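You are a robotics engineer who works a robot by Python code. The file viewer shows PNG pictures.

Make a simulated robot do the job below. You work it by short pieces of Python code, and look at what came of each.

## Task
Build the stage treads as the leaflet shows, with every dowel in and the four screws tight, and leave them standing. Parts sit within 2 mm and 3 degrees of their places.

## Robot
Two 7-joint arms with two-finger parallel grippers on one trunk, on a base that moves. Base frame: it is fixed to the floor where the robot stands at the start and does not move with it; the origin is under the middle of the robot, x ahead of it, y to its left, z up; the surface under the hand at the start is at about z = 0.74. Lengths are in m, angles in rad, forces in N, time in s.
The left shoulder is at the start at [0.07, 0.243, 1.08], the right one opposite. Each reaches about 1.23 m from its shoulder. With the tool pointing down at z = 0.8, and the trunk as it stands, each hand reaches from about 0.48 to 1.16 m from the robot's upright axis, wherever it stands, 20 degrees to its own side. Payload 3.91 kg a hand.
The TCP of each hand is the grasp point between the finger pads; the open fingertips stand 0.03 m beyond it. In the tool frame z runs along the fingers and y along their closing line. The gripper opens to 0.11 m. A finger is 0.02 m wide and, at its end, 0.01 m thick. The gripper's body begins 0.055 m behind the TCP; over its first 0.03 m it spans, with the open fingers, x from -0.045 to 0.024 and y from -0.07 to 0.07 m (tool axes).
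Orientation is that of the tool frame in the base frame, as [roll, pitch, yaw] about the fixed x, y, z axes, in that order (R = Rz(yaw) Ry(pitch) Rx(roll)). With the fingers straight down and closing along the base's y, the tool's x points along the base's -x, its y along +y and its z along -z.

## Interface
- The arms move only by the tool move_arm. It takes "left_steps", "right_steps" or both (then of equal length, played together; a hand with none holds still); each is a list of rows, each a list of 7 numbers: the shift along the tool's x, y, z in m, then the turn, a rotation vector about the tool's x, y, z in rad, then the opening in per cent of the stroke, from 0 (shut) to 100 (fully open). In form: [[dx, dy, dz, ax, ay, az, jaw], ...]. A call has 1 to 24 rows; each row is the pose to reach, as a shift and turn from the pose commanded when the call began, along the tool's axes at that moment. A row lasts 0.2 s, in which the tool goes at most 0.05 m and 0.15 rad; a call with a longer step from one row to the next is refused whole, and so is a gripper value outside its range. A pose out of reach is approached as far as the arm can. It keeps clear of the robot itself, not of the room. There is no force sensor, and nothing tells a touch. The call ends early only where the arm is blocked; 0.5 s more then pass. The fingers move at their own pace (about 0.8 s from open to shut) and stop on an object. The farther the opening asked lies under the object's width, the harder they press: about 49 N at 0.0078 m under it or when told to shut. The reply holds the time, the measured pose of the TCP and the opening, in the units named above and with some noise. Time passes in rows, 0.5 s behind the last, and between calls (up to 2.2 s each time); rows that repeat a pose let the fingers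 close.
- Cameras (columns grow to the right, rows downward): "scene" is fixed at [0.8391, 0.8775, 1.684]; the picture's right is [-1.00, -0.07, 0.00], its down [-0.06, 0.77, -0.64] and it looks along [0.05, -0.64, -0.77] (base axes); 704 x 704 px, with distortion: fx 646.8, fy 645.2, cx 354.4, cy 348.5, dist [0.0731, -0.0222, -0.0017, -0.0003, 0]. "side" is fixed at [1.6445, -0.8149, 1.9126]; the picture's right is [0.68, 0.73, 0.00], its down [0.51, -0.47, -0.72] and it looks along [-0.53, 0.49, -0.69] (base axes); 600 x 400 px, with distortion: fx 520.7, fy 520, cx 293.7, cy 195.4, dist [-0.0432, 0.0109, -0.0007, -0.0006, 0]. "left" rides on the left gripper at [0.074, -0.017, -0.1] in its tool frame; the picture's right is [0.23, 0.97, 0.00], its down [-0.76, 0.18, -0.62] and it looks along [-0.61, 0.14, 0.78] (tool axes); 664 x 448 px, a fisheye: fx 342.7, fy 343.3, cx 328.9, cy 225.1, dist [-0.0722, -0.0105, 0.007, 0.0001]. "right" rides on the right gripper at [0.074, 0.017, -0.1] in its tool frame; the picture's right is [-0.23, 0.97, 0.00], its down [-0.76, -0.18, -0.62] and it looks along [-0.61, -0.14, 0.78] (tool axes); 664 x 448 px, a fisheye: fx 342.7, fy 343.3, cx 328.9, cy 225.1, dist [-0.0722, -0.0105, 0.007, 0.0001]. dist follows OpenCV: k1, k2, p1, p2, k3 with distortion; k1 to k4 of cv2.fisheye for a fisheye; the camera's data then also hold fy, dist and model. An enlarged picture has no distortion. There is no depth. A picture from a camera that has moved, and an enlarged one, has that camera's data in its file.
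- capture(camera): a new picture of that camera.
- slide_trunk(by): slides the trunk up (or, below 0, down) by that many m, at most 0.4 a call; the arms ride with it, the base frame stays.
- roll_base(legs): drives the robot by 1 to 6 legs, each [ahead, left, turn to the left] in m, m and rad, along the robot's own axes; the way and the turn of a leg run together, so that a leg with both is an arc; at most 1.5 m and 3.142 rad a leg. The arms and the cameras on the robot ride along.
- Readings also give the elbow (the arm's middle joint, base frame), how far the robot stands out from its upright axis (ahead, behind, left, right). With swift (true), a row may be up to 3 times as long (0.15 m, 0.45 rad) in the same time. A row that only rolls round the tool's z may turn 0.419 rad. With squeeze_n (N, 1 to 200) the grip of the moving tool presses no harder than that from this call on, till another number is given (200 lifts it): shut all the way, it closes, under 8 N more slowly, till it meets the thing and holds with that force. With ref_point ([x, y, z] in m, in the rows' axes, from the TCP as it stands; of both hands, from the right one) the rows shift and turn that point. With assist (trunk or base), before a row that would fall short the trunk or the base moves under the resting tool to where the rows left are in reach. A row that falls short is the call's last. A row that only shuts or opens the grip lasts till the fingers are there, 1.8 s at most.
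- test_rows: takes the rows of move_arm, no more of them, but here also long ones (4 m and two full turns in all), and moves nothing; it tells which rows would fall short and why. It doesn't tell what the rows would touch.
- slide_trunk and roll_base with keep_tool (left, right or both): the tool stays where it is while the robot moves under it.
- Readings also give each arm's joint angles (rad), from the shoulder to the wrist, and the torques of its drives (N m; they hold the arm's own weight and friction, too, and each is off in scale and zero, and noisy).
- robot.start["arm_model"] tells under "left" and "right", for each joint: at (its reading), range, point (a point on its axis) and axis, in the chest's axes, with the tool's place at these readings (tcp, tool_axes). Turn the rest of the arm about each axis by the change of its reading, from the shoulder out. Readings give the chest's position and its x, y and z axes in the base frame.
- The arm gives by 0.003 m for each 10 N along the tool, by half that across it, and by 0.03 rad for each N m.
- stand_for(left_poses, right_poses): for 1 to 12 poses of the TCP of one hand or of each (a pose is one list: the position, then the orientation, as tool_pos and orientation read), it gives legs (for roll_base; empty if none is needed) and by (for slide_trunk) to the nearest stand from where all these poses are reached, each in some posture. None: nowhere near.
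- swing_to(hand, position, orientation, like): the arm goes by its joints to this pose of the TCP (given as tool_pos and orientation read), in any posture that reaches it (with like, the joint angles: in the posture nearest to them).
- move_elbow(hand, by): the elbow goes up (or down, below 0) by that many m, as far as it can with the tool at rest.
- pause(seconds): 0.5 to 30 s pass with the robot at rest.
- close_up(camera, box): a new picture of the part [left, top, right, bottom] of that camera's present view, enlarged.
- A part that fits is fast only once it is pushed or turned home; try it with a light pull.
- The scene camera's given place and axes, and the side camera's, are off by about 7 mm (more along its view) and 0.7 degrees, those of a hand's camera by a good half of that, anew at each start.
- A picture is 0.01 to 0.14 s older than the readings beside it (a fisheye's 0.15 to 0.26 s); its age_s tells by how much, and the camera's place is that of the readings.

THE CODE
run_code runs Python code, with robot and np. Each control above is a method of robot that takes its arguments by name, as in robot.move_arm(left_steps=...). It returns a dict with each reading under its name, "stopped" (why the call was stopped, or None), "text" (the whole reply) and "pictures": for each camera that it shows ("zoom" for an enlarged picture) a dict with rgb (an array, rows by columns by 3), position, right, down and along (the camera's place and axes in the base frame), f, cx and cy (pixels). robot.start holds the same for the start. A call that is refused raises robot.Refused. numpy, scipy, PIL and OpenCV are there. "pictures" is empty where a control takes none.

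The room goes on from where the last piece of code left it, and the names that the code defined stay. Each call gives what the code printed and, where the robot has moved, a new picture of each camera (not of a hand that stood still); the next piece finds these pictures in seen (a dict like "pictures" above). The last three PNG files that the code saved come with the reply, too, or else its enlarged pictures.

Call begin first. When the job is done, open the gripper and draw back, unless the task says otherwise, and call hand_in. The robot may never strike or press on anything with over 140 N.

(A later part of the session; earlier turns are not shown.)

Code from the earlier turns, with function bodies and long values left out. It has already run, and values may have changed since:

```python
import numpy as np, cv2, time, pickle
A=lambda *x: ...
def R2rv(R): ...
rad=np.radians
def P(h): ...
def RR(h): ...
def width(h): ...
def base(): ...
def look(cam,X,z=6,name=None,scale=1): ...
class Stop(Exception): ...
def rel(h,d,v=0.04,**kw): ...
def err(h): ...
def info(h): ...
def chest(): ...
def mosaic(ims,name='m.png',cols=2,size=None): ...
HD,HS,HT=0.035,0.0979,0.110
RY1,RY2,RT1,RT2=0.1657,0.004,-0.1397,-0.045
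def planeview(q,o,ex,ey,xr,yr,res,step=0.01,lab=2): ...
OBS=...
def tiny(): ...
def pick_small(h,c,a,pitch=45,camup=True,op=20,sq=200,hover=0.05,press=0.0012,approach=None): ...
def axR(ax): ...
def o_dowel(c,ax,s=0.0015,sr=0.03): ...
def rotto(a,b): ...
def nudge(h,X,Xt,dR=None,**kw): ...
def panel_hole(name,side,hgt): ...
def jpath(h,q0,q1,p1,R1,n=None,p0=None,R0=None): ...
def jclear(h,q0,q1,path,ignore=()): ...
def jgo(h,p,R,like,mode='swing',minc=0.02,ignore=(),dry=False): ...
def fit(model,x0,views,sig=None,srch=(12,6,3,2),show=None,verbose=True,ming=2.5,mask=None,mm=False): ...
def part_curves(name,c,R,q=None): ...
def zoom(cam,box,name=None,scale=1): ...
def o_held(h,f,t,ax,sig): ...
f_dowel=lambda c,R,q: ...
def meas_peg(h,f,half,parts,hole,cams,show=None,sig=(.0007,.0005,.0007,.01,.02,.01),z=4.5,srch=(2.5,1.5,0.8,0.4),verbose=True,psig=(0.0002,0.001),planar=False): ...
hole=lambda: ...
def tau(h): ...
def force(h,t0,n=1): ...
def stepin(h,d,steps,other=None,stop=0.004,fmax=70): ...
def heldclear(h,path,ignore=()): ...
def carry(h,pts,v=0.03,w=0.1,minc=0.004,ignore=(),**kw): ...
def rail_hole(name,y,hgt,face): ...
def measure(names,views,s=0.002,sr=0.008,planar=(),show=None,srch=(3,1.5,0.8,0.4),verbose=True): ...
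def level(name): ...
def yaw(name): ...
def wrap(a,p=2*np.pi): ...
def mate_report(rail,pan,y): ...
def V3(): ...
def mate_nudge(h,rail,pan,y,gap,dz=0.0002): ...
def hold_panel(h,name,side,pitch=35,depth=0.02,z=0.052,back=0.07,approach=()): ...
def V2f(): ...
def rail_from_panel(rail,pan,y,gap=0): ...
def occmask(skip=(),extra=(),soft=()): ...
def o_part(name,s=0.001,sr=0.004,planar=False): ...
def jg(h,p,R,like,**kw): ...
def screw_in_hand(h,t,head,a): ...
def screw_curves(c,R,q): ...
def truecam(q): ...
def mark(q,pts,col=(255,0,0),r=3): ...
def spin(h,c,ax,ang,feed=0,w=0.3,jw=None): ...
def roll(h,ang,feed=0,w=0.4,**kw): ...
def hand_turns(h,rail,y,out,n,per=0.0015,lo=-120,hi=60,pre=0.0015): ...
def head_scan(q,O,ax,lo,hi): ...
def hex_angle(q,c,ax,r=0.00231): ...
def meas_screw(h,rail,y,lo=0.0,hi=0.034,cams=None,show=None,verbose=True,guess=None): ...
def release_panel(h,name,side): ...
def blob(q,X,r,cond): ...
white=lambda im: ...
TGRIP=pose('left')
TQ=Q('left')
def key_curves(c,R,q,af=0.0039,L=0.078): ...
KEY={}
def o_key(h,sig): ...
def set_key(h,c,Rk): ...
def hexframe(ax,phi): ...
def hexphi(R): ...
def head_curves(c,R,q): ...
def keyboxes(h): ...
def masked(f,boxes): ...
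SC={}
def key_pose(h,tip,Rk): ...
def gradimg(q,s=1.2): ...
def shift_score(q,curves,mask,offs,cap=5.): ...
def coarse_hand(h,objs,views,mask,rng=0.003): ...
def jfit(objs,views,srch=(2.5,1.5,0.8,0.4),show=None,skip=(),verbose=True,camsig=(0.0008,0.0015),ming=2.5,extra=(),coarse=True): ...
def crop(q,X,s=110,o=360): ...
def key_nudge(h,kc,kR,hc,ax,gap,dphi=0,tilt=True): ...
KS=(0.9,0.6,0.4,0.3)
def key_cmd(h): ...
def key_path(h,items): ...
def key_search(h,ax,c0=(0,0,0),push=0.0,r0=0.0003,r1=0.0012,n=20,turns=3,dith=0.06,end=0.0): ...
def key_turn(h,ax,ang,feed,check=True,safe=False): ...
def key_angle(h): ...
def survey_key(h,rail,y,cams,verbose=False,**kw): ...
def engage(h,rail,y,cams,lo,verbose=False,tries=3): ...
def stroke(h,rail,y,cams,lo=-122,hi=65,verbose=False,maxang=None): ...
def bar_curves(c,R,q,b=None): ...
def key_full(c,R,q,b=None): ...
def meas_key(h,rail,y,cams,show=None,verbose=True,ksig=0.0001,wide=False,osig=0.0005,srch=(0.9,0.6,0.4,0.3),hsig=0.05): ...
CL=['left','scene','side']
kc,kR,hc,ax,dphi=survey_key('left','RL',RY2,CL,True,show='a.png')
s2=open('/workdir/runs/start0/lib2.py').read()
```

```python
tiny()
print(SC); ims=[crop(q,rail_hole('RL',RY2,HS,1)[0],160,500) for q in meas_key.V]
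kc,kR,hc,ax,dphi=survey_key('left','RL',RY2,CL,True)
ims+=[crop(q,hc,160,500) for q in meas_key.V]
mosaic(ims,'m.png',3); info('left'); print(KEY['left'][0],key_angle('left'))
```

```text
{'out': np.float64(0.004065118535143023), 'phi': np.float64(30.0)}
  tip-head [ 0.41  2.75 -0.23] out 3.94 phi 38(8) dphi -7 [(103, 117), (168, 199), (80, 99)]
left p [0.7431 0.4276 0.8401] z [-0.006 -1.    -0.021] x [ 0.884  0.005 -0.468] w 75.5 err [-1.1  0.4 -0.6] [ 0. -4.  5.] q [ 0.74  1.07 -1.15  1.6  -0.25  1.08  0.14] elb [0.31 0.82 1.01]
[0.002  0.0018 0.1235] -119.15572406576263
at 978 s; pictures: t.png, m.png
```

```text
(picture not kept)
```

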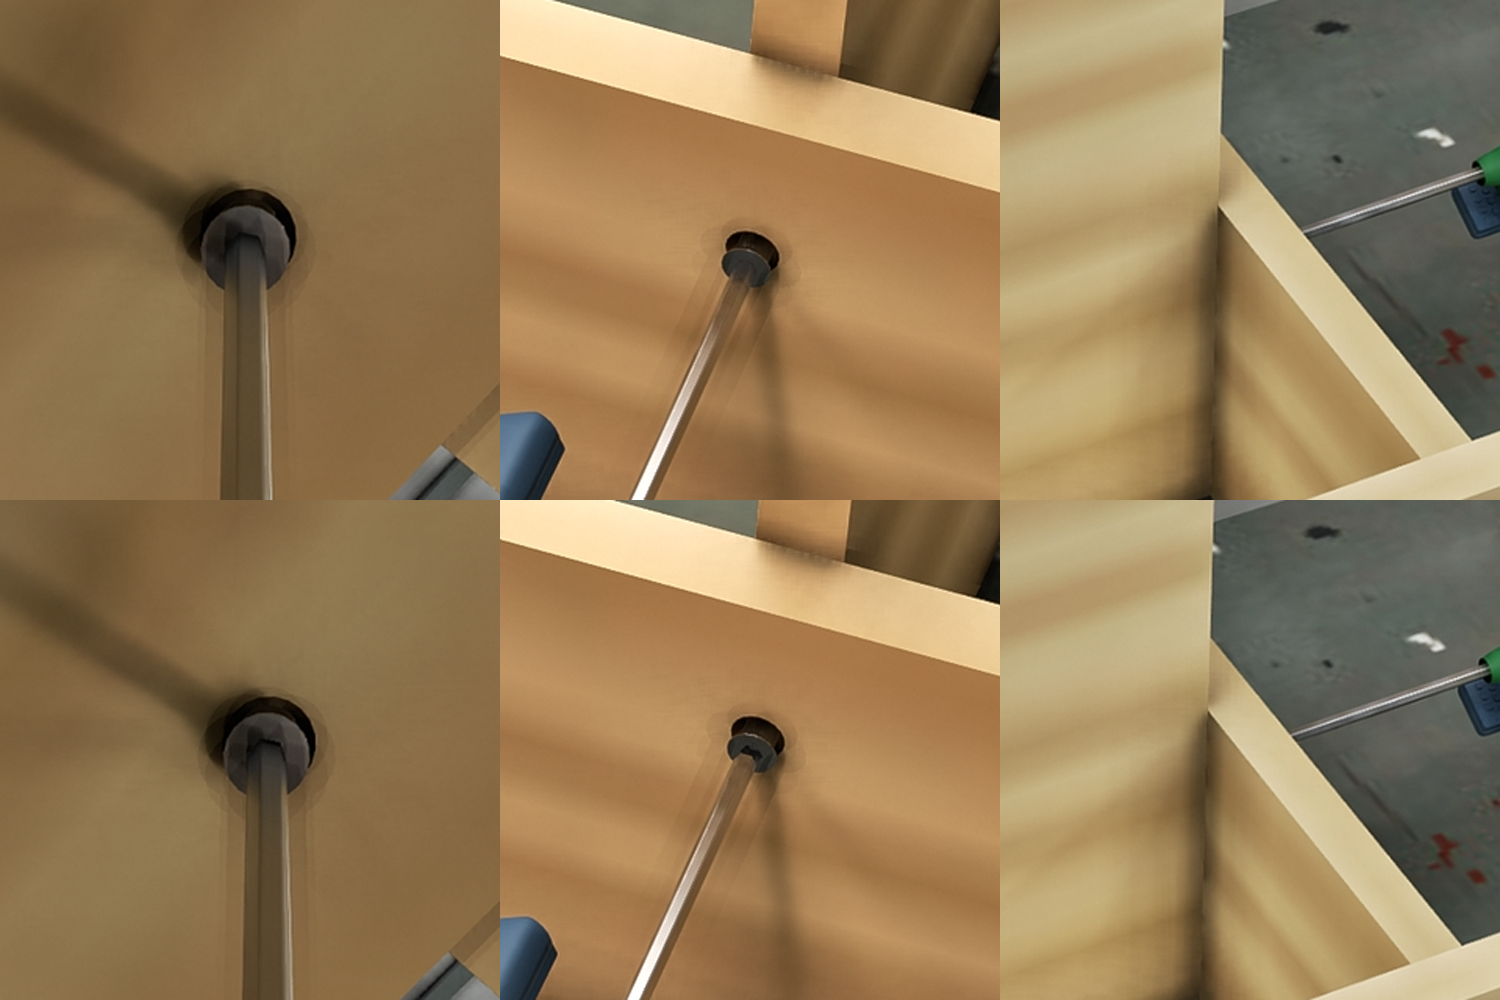

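```python
tiny()
rel('left',[0,0.005,0],v=0.006,safe=False)
kc,kR,hc,ax,dphi=survey_key('left','RL',RY2,CL,True)
q=truecam(meas_key.V[0]); up=A(0,0,1); rt=np.cross(ax,up)
im=planeview(q,hc,rt,-up,(-0.007,0.007),(-0.007,0.007),0.00003,step=0)
im2=planeview(meas_key.V[1],hc,rt,-up,(-0.007,0.007),(-0.007,0.007),0.00003,step=0)
mosaic([crop(meas_key.V[0],hc,160,467),np.clip(im*2.0,0,255).astype(np.uint8),np.clip(im2*2.0,0,255).astype(np.uint8)],'m.png',3); print(hex_angle(q,hc,ax),hex_angle(meas_key.V[1],hc,ax),hexphi(kR))
```

```text
tip-head [1.04 8.77 0.38] out 4.08 phi 30(15) dphi 0 [(123, 130), (171, 212), (83, 104)]
(np.float32(15.086821), np.float64(30.0), np.float64(-5.421010862427522e-20), np.float64(-0.00010000000000000005)) (np.float32(10.084936), np.float64(30.0), np.float64(-0.0004), np.float64(0.0003999999999999999)) -89.75123952943714
at 979 s; pictures: scene, left, side, t.png, m.png
```

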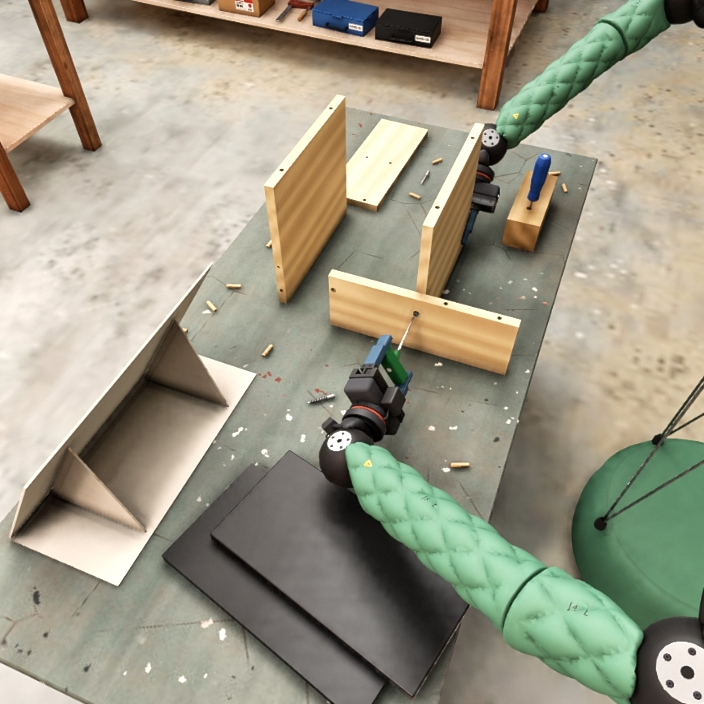

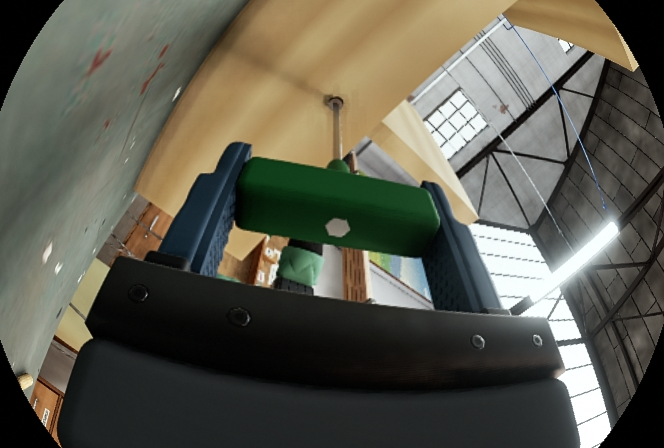

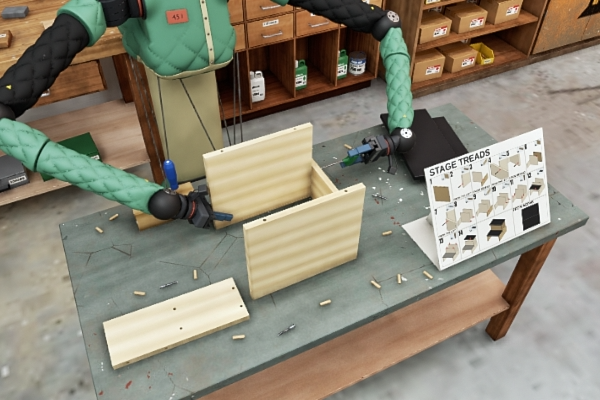

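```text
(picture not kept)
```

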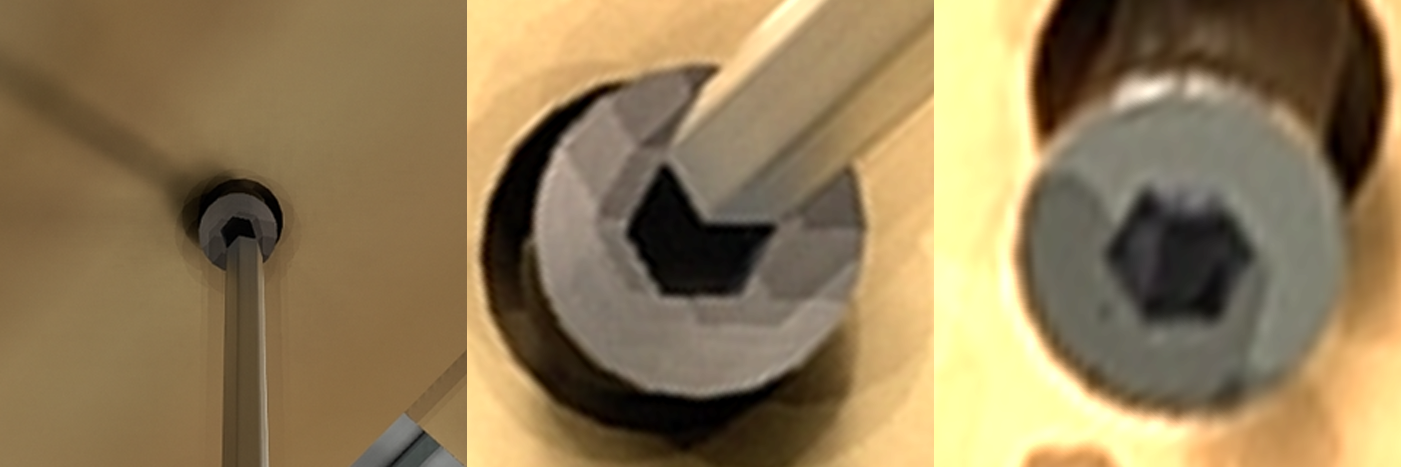

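```python
tiny(); h='left'
key_nudge(h,kc,kR,hc,ax,0.004,dphi)
kc,kR,hc,ax,dphi=survey_key(h,'RL',RY2,CL,True)
key_nudge(h,kc,kR,hc,ax,0.0005,0); p0=P(h)
key_search(h,ax,push=0.0025,r0=0.0002,r1=0.0012,end=0.0025); print('adv',(P(h)-p0)*1000,err(h))
sv=dict(SC); kc,kR,hc,ax,dphi=meas_key(h,'RL',RY2,CL,srch=KS,osig=0.0002,hsig=0.005,show='f.png'); SC.update(sv)
```

```text
tip-head [-1.    4.15  0.71] out 4.07 phi 30(15) dphi -0 [(119, 130), (170, 197), (87, 101)]
adv [ 0.887  -3.2838 -1.1   ] (array([-1.4894,  2.0696, -1.4562]), array([-8.9183, -3.5223,  2.14  ]))
tip-head [ 0.2  -1.92 -0.08] out 3.98 phi 30.0 dphi 0.4 tilt [-2.  0.  2.] [(99, 107), (169, 185), (76, 96)] key [  1.9   1.7 123.5]
at 984 s; pictures: scene, left, side, t.png, f.png
```

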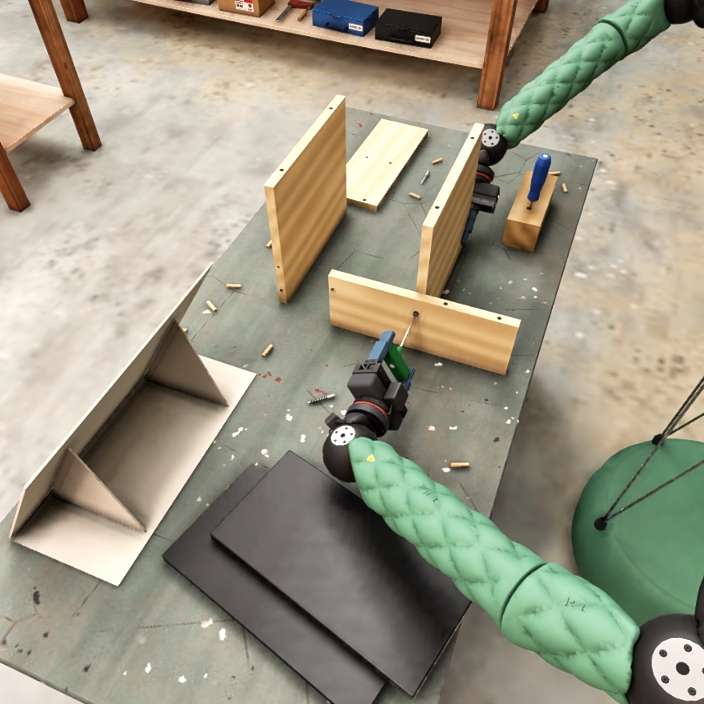

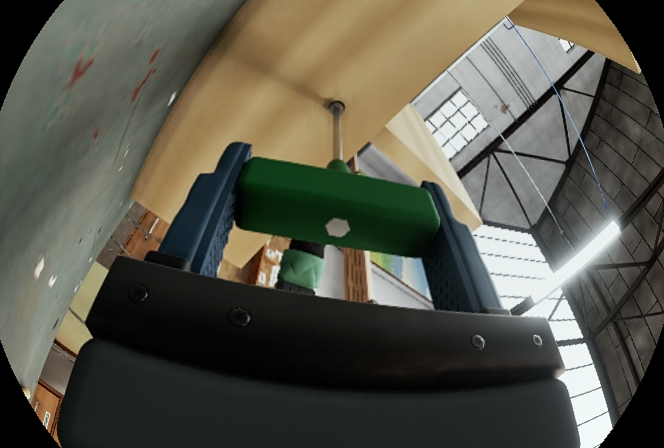

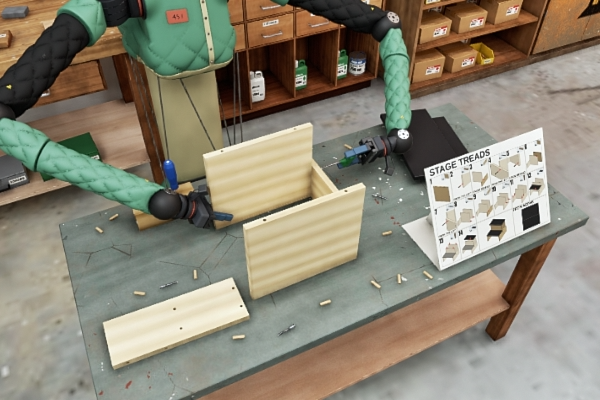

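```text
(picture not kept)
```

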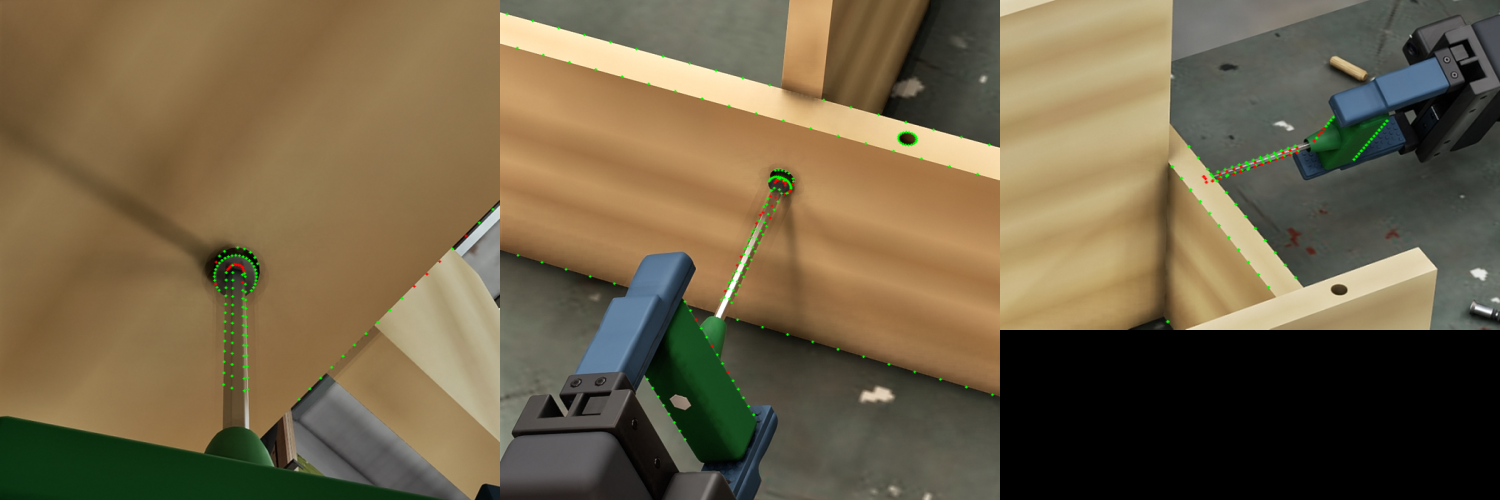

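```python
tiny()
src='''
def engage(h,rail,y,cams,lo,verbose=False,tries=4):
    for k in range(tries):
        kc,kR,hc,ax,dphi=survey_key(h,rail,y,cams,verbose); out0=SC['out']; th=hexphi(kR)-30
        if th-dphi<lo-3: dphi-=60
        elif th-dphi>lo+57: dphi+=60
        if abs(dphi)>12:
            key_turn(h,ax,-rad(dphi),0); kc,kR,hc,ax,dphi=survey_key(h,rail,y,cams,verbose)
        if k>0:
            key_nudge(h,kc,kR,hc,ax,0.0045,dphi); kc,kR,hc,ax,dphi=survey_key(h,rail,y,cams,verbose)
        key_nudge(h,kc,kR,hc,ax,0.0005,dphi)
        key_search(h,ax,push=0.0025,r0=0.0002,r1=0.0013+0.0002*k,end=0.003)
        sv=dict(SC); kc,kR,hc,ax,dphi=meas_key(h,rail,y,cams,srch=KS,verbose=False,osig=0.0002,hsig=0.005); SC.update(sv); dep=(kc-hc)@ax; lat=np.linalg.norm(kc-hc-ax*dep)
        good=dep>0.002 or (dep>0.0016 and lat<0.0005)
        if verbose or not good: print('  engage',k,((kc-hc)*1000).round(2),fit.inl)
        if good: return ax,dep,hexphi(kR)-30,out0
        rel(h,-ax*0.013,v=0.006,safe=False)
    raise Stop('not engaged')
def turn_log(h,ax,total,step,tmax,feed=True):
    t0=turn_log.t0; done=0; log=[]
    while done<total-0.5:
        a=min(step,total-done); key_turn(h,ax,rad(a),0.003*a/360 if feed else 0,check=False); done+=a
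        tq=(tau(h)-t0)[6]; log.append('%.0f:%.2f/%.0f'%(done,tq,err(h)[1]@ax))
        if abs(tq)>tmax: break
    print(' '.join(log)); return done,tq
def unwind(h,ax,lo,back=0.0125):
    e=err(h)[1]@ax; key_turn(h,ax,rad(-4)+min(e/1000+0.03,0),0,check=False); rel(h,-ax*back,v=0.006,safe=False); key_turn(h,ax,rad(lo-key_angle(h)),0)
'''
exec(src); open('/workdir/runs/start0/lib3.py','w').write(src)
turn_log.t0=tau(h); rel(h,ax*0.0015,safe=False); th=key_angle(h); print(th)
done,tq=turn_log(h,ax,65-th,31,1.8); unwind(h,ax,-122); SC['out']-=0.003*(done-7)/360; SC['phi']=(th+done-7+30)%60
kc,kR,hc,ax,dphi=survey_key(h,'RL',RY2,CL,True)
```

```text
-119.81949789676564
31:-1.11/-32 62:-1.05/-35 93:-1.30/-33 124:-1.24/-33 155:-0.91/-29 185:-1.20/-37
  tip-head [-0.13  6.74 -0.35] out 2.78 phi 28(5) dphi 0 [(91, 108), (196, 203), (79, 96)]
at 999 s; pictures: scene, left, side, t.png
```

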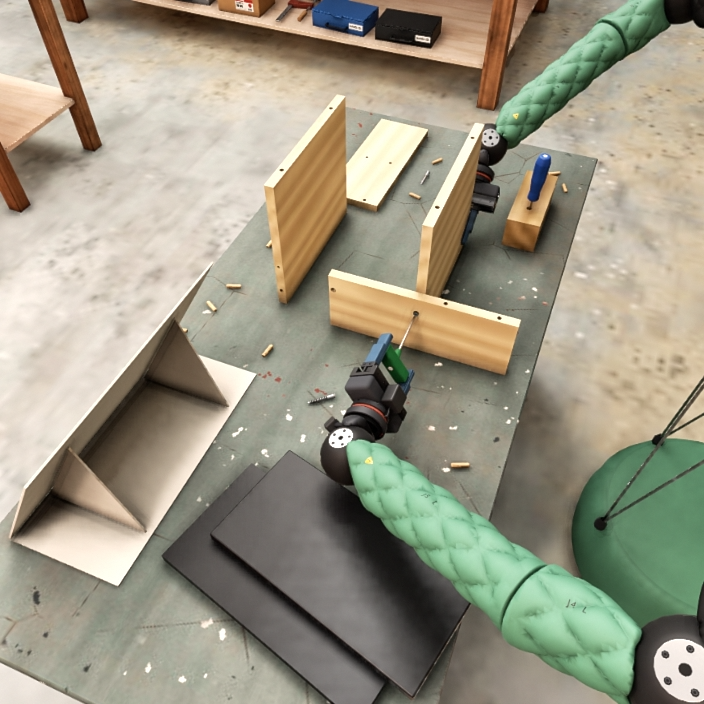

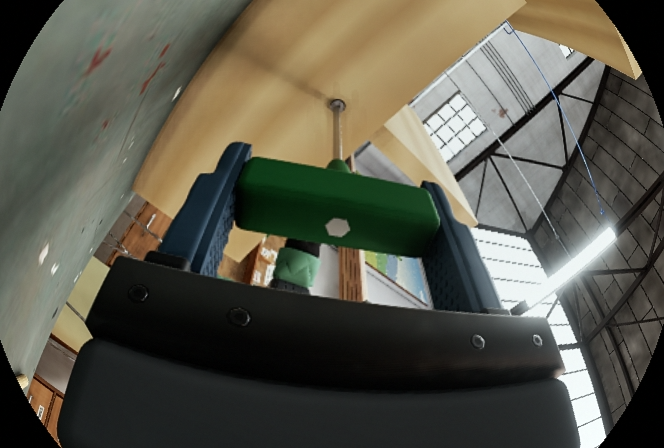

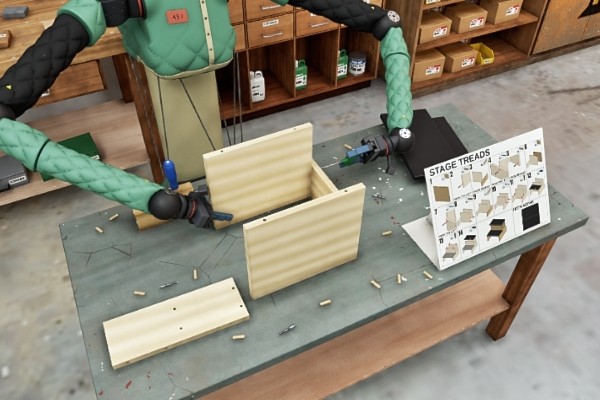

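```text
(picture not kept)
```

```python
tiny()
src='''
def stroke_log(h,rail,y,cams,lo=-122,hi=65,step=31,tmax=1.8,verbose=False,leave=True):
    turn_log.t0=tau(h); ax,dep,th,out0=engage(h,rail,y,cams,lo,verbose); turn_log.t0=tau(h); rel(h,ax*0.001,safe=False)
    print('out %.2f dep %.1f from %.0f'%(out0*1000,dep*1000,th),end=' | '); done,tq=turn_log(h,ax,hi-th,step,tmax)
    SC['out']=out0-0.003*(done-7)/360; SC['phi']=(th+done-7+30)%60
    if leave or abs(tq)<tmax: unwind(h,ax,lo)
    return ax,done,tq
'''
exec(src); open('/workdir/runs/start0/lib3.py','a').write(src)
ax,done,tq=stroke_log(h,'RL',RY2,CL,leave=False)
if abs(tq)<1.8:
    kc,kR,hc,ax,dphi=survey_key(h,'RL',RY2,CL,True); mosaic([crop(q,hc,100,500) for q in meas_key.V[:2]],'m.png',3)
```

```text
engage 0 [ 0.03  1.11 -1.06] [(88, 101), (155, 189), (83, 97)]
out 2.80 dep 2.1 from -120 | 31:-1.18/-34 62:-0.97/-31 93:-0.92/-36 124:-0.98/-38 155:-0.86/-37 185:-0.81/-35
  tip-head [ 0.08  6.73 -0.15] out 1.63 phi 26(13) dphi 2 [(112, 119), (186, 205), (63, 87)]
at 1027 s; pictures: scene, side, t.png, m.png
```

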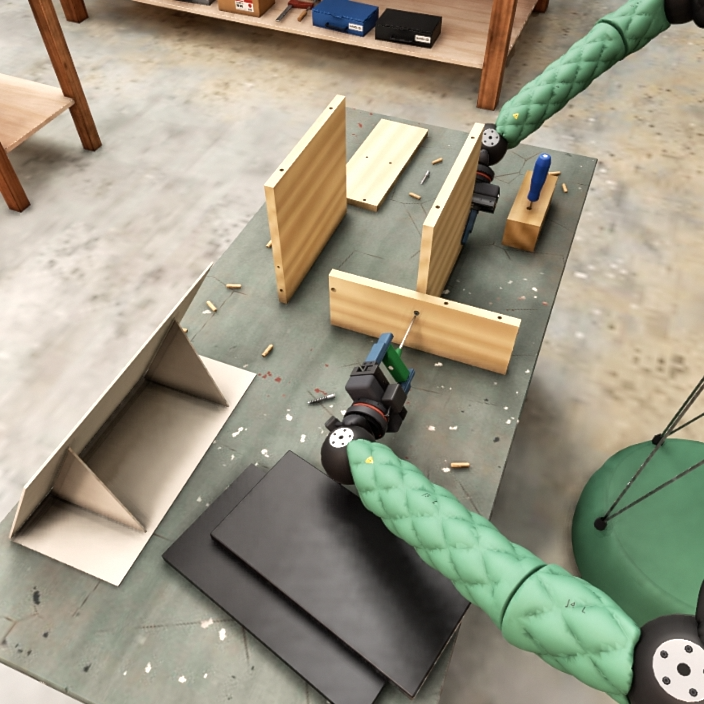

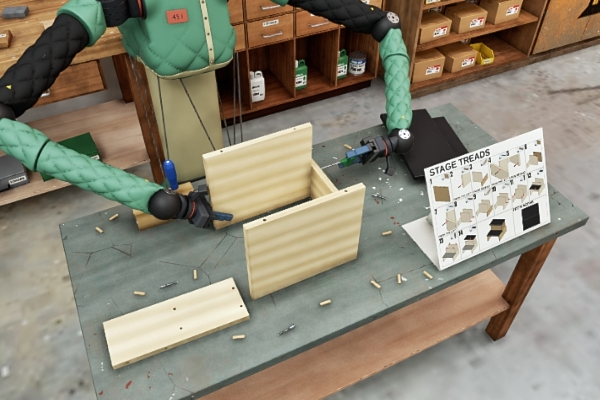

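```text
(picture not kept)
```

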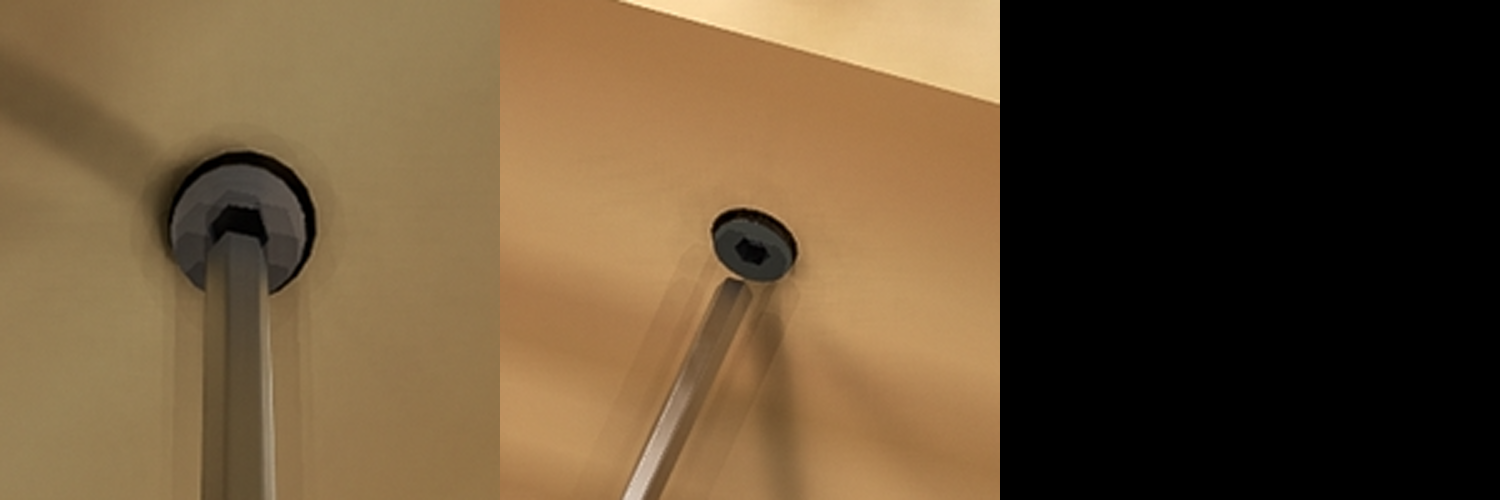

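```python
tiny()
ax,done,tq=stroke_log(h,'RL',RY2,CL,step=15.5,tmax=1.7,leave=False)
if abs(tq)<1.7:
    kc,kR,hc,ax,dphi=survey_key(h,'RL',RY2,CL,True); mosaic([crop(q,hc,100,500) for q in meas_key.V[:2]],'m.png',2)
```

```text
engage 0 [-0.87 -1.99  0.26] [(85, 104), (149, 180), (84, 92)]
out 1.51 dep 2.5 from -124 | 16:-1.06/-36 31:-1.30/-38 46:-1.35/-39 62:-1.19/-37 78:-1.17/-39 93:-1.40/-37 108:-1.32/-42 124:-1.08/-37 140:-1.10/-39 155:-1.30/-36 170:-1.29/-38 186:-1.36/-41 189:-1.06/-39
  tip-head [-0.71  5.65 -0.75] out 0.19 phi 24(14) dphi 4 [(112, 125), (181, 205), (86, 97)]
at 1057 s; pictures: scene, side, t.png, m.png
```

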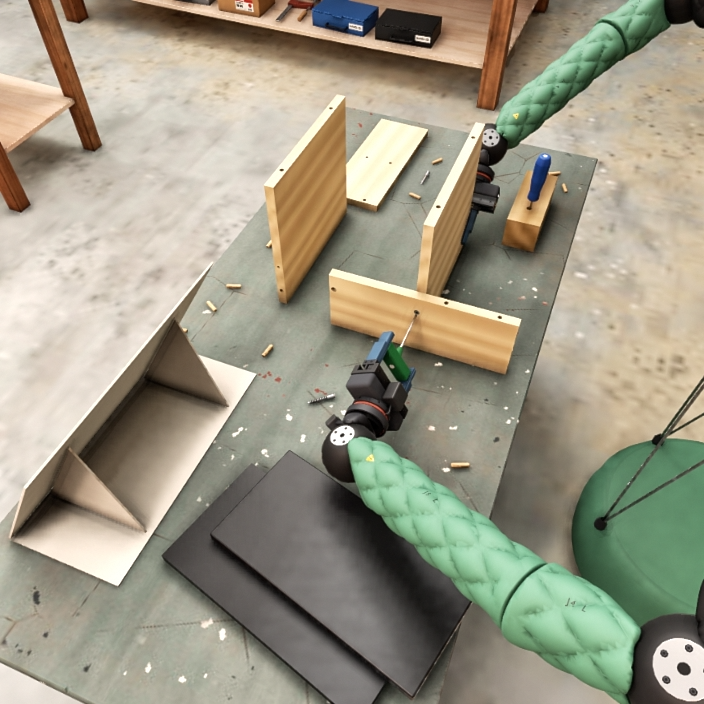

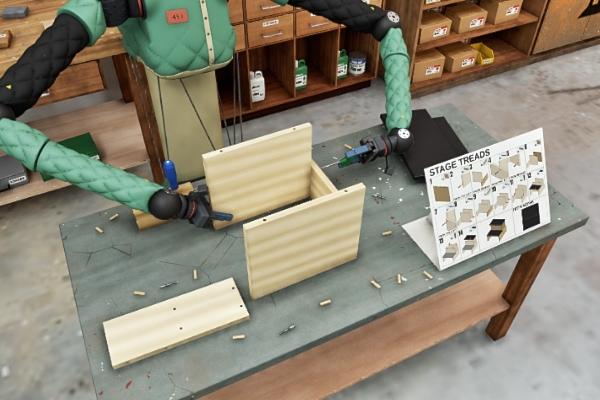

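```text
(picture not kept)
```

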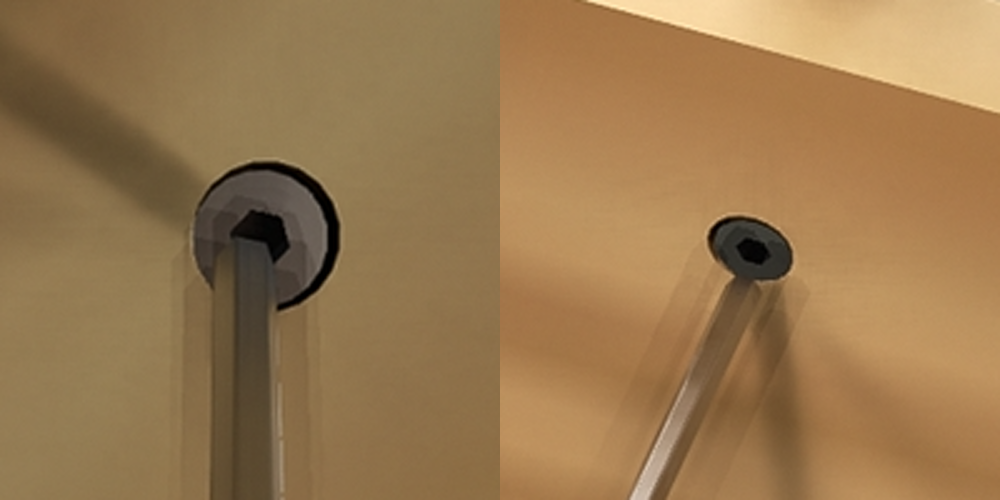

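```python
tiny()
ax,done,tq=stroke_log(h,'RL',RY2,CL,step=7.8,tmax=1.9,leave=False)
if abs(tq)<1.9:
    kc,kR,hc,ax,dphi=survey_key(h,'RL',RY2,CL,True); mosaic([crop(q,hc,100,500) for q in meas_key.V[:2]],'m.png',2)
```

```text
out 0.32 dep 2.6 from -120 | 8:-1.72/-38 16:-2.06/-55
at 1064 s; pictures: scene, left, side, t.png
```

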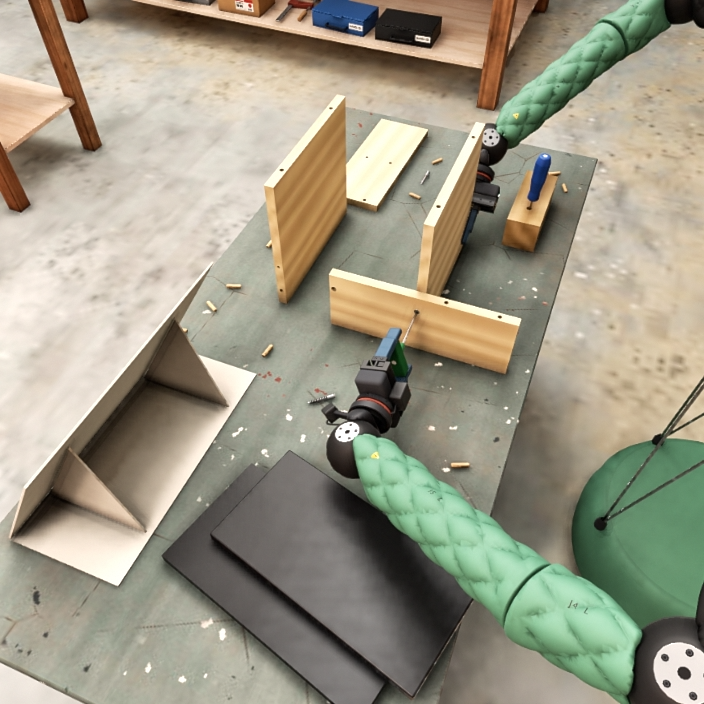

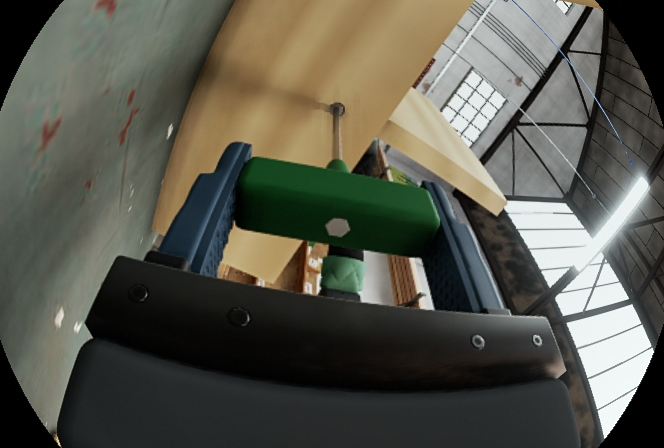

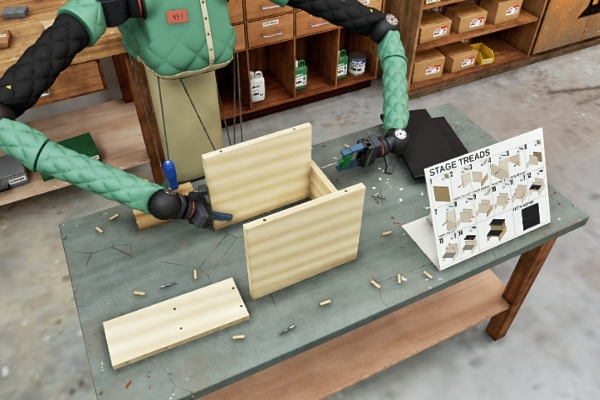

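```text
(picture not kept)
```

```python
tiny()
r0=RR('right'); p0=P('right'); tr=tau('right'); a0=key_angle(h)
for i in range(6):
    key_turn(h,ax,rad(3),0,check=False); tq=(tau(h)-turn_log.t0)[6]; w=err(h)[1]@ax
    print('turn %.1f tq %.2f wind %.0f width %.1f'%(key_angle(h)-a0,tq,w,width(h)*1000),'right',(R2rv(RR('right')@r0.T)*1000).round(0),((P('right')-p0)*1000).round(1))
    if w<-78: break
V=[look('left',hc,4.5),look('scene',hc,3),look('side',hc,4)]; mosaic(V,'m.png',3,520)
```

```text
turn 2.6 tq -2.13 wind -62 width 75.4 right [0. 0. 0.] [-0.1 -0.1  0. ]
turn 5.4 tq -2.49 wind -65 width 75.4 right [0. 0. 0.] [ 0.  -0.1  0. ]
turn 8.0 tq -2.82 wind -73 width 75.4 right [-1. -2. -2.] [0. 0. 0.]
turn 10.8 tq -2.80 wind -76 width 75.4 right [-1. -2. -2.] [0. 0. 0.]
turn 13.6 tq -2.96 wind -80 width 75.4 right [-1. -6. -1.] [0.2 0.2 0.1]
at 1067 s; pictures: scene, left, side, t.png, m.png
```

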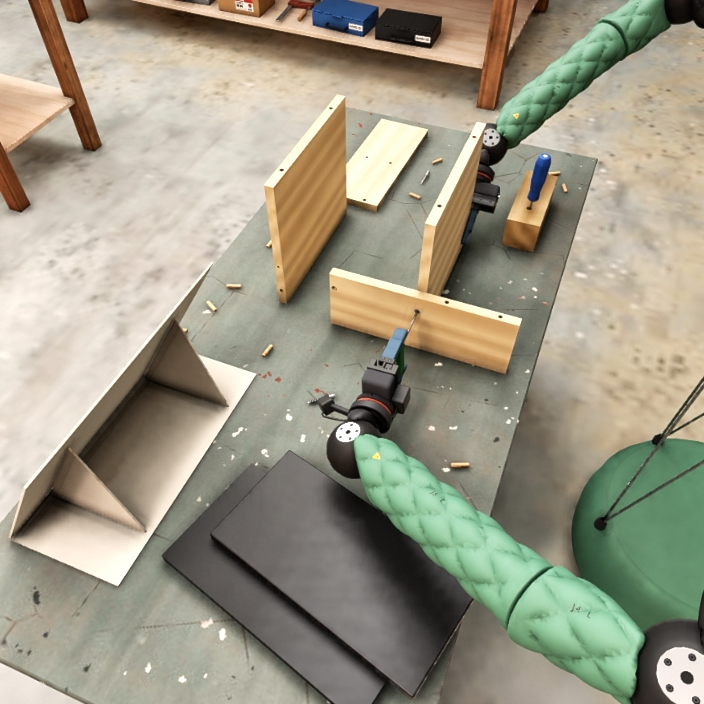

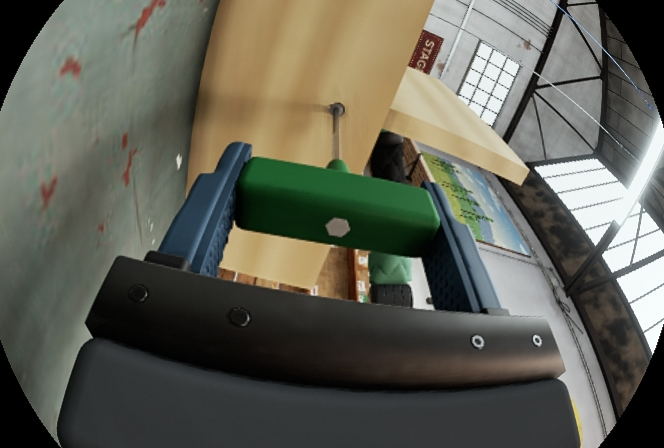

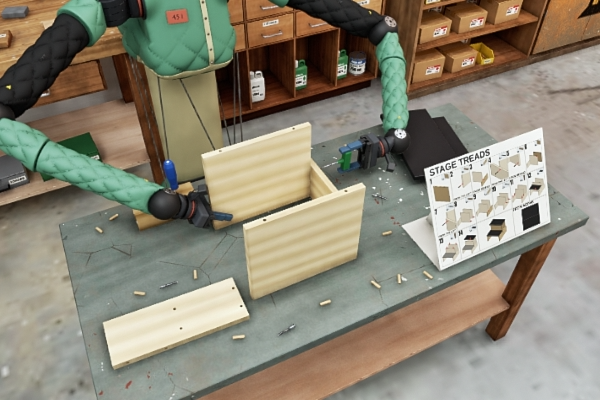

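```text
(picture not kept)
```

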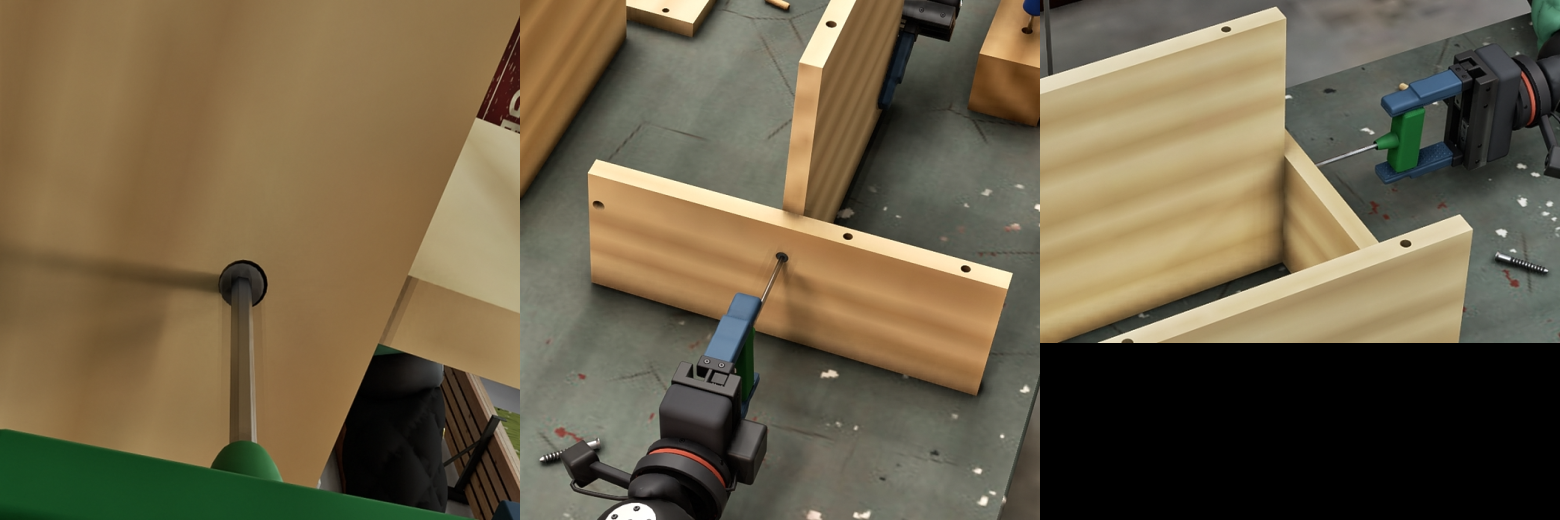

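```python
tiny()
for i in range(4):
    key_turn(h,ax,rad(3),0,check=False); tq=(tau(h)-turn_log.t0)[6]; w=err(h)[1]@ax
    print('turn %.1f tq %.2f wind %.0f width %.1f'%(key_angle(h)-a0,tq,w,width(h)*1000),'right',(R2rv(RR('right')@r0.T)*1000).round(0),((P('right')-p0)*1000).round(1))
    if w<-90: break
a1=key_angle(h)
for i in range(5):
    key_turn(h,ax,rad(-2.5),0,check=False); tq=(tau(h)-turn_log.t0)[6]; w=err(h)[1]@ax
    print('back %.1f tq %.2f wind %.0f'%(key_angle(h)-a0,tq,w),'right',(R2rv(RR('right')@r0.T)*1000).round(0))
    if w>-12: break
rel(h,-ax*0.016,v=0.006,safe=False); SC['out']=0.0; SC['phi']=(key_angle(h)+30)%60
kc,kR,hc,ax,dphi=survey_key(h,'RL',RY2,CL,True); mosaic([crop(q,hc,100,500) for q in meas_key.V[:2]],'m.png',2)
```

```text
turn 16.3 tq -3.35 wind -84 width 75.4 right [ 0. -6. -2.] [0.2 0.3 0.1]
turn 19.1 tq -3.55 wind -89 width 75.4 right [-1. -8. -0.] [0.1 0.2 0.1]
turn 21.7 tq -3.79 wind -95 width 75.5 right [-3. -9. -0.] [0.1 0.2 0.1]
back 20.8 tq -2.54 wind -67 right [-3. -3.  3.]
back 20.1 tq -1.36 wind -37 right [-3. -1.  0.]
back 19.3 tq -0.33 wind -6 right [ 0. -1. -2.]
  tip-head [ 0.6   9.35 -0.53] out -0.11 phi 56(8) dphi 6 [(67, 89), (138, 160), (102, 102)]
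at 1071 s; pictures: scene, left, side, t.png, m.png
```

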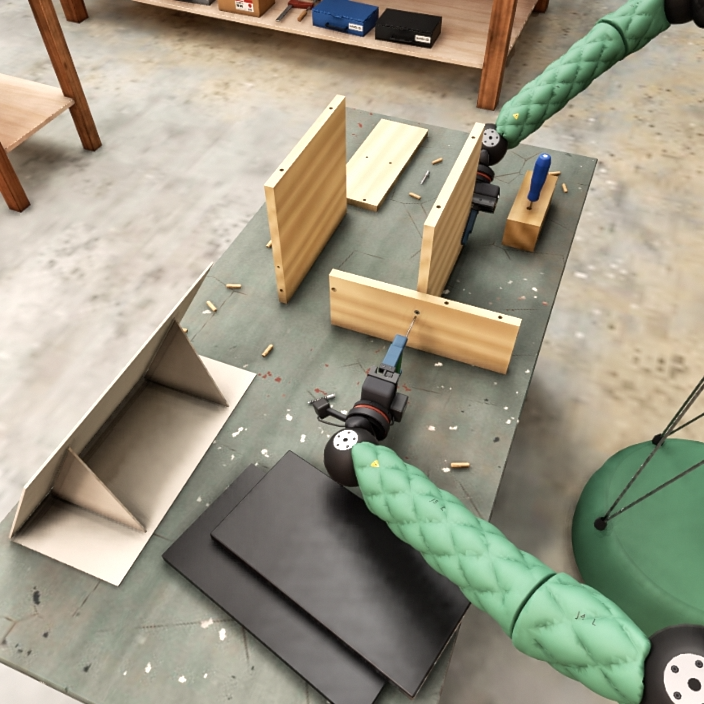

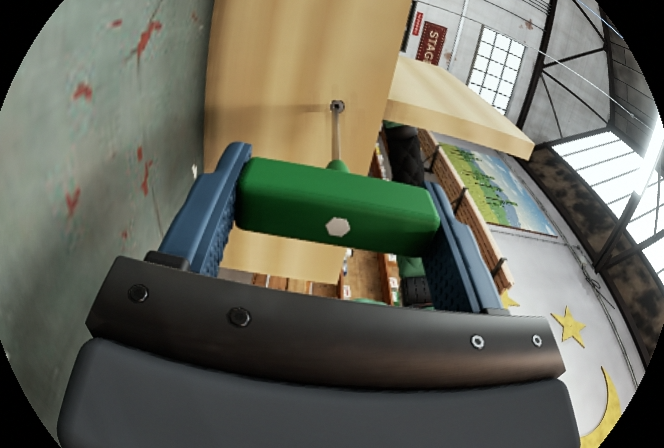

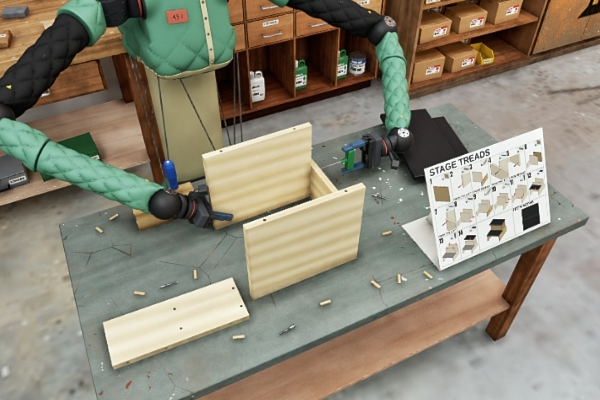

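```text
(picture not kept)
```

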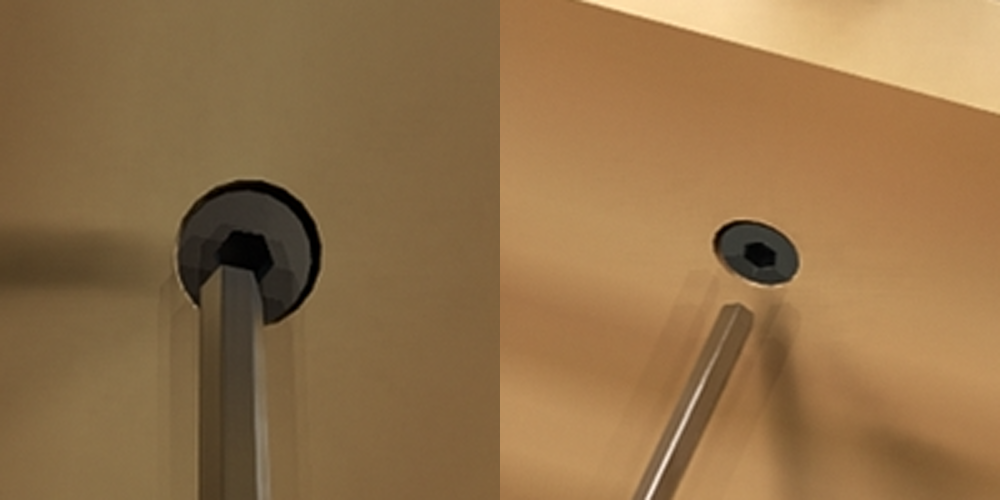

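```python
tiny()
print(TGRIP,TQ.round(2),base(),chest()[0]); info('left'); info('right')
rel('left',[0,0.03,0],v=0.015,safe=False); key_turn('left',ax,rad(-key_angle('left')),0)
release_panel('right','P2',-1); info('right')
print({k:(v[0].round(3),np.round(v[2],3)) for k,v in OBS.items()})
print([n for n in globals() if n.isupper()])
```

```text
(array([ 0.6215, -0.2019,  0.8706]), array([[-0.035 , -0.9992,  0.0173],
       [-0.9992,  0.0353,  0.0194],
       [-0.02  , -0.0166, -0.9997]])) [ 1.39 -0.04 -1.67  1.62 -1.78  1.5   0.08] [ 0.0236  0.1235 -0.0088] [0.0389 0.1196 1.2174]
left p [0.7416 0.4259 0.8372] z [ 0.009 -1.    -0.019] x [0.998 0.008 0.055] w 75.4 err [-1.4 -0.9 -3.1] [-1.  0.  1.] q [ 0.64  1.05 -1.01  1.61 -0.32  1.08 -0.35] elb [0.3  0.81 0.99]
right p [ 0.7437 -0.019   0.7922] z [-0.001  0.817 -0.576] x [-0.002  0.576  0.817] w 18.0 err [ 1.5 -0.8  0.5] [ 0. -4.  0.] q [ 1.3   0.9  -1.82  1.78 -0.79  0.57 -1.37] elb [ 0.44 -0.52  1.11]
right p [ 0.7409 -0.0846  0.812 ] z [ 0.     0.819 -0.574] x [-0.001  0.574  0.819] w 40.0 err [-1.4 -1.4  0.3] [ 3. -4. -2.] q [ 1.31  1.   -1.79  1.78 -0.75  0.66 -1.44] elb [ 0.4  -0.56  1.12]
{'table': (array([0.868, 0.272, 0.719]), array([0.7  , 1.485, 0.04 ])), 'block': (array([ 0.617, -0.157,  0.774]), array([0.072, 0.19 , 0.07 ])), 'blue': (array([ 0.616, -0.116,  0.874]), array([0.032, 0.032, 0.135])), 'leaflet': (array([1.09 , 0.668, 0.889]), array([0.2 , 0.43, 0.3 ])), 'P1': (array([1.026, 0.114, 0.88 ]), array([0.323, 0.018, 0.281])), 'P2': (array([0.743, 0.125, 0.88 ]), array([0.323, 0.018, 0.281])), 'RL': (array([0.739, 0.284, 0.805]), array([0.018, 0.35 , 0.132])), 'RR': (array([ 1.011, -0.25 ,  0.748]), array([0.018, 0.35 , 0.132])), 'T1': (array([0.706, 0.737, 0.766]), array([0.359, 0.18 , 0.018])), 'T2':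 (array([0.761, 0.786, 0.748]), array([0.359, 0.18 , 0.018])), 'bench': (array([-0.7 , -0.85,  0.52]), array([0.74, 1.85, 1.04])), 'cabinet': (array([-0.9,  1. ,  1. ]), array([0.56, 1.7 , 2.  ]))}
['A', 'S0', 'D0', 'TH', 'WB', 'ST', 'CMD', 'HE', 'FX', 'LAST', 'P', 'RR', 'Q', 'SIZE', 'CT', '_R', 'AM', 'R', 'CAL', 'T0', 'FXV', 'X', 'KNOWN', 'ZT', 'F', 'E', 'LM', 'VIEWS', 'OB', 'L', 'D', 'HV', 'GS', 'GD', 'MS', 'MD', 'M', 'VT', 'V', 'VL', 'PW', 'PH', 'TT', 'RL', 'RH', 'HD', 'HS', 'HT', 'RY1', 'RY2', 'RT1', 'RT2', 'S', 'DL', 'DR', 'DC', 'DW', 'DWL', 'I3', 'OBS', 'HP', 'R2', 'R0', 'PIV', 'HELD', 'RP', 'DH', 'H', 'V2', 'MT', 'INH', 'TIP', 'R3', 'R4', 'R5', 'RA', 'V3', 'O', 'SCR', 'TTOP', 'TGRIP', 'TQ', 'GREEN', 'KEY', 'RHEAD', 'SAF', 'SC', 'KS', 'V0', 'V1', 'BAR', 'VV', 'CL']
at 1077 s; pictures: scene, right, left, side, t.png
```

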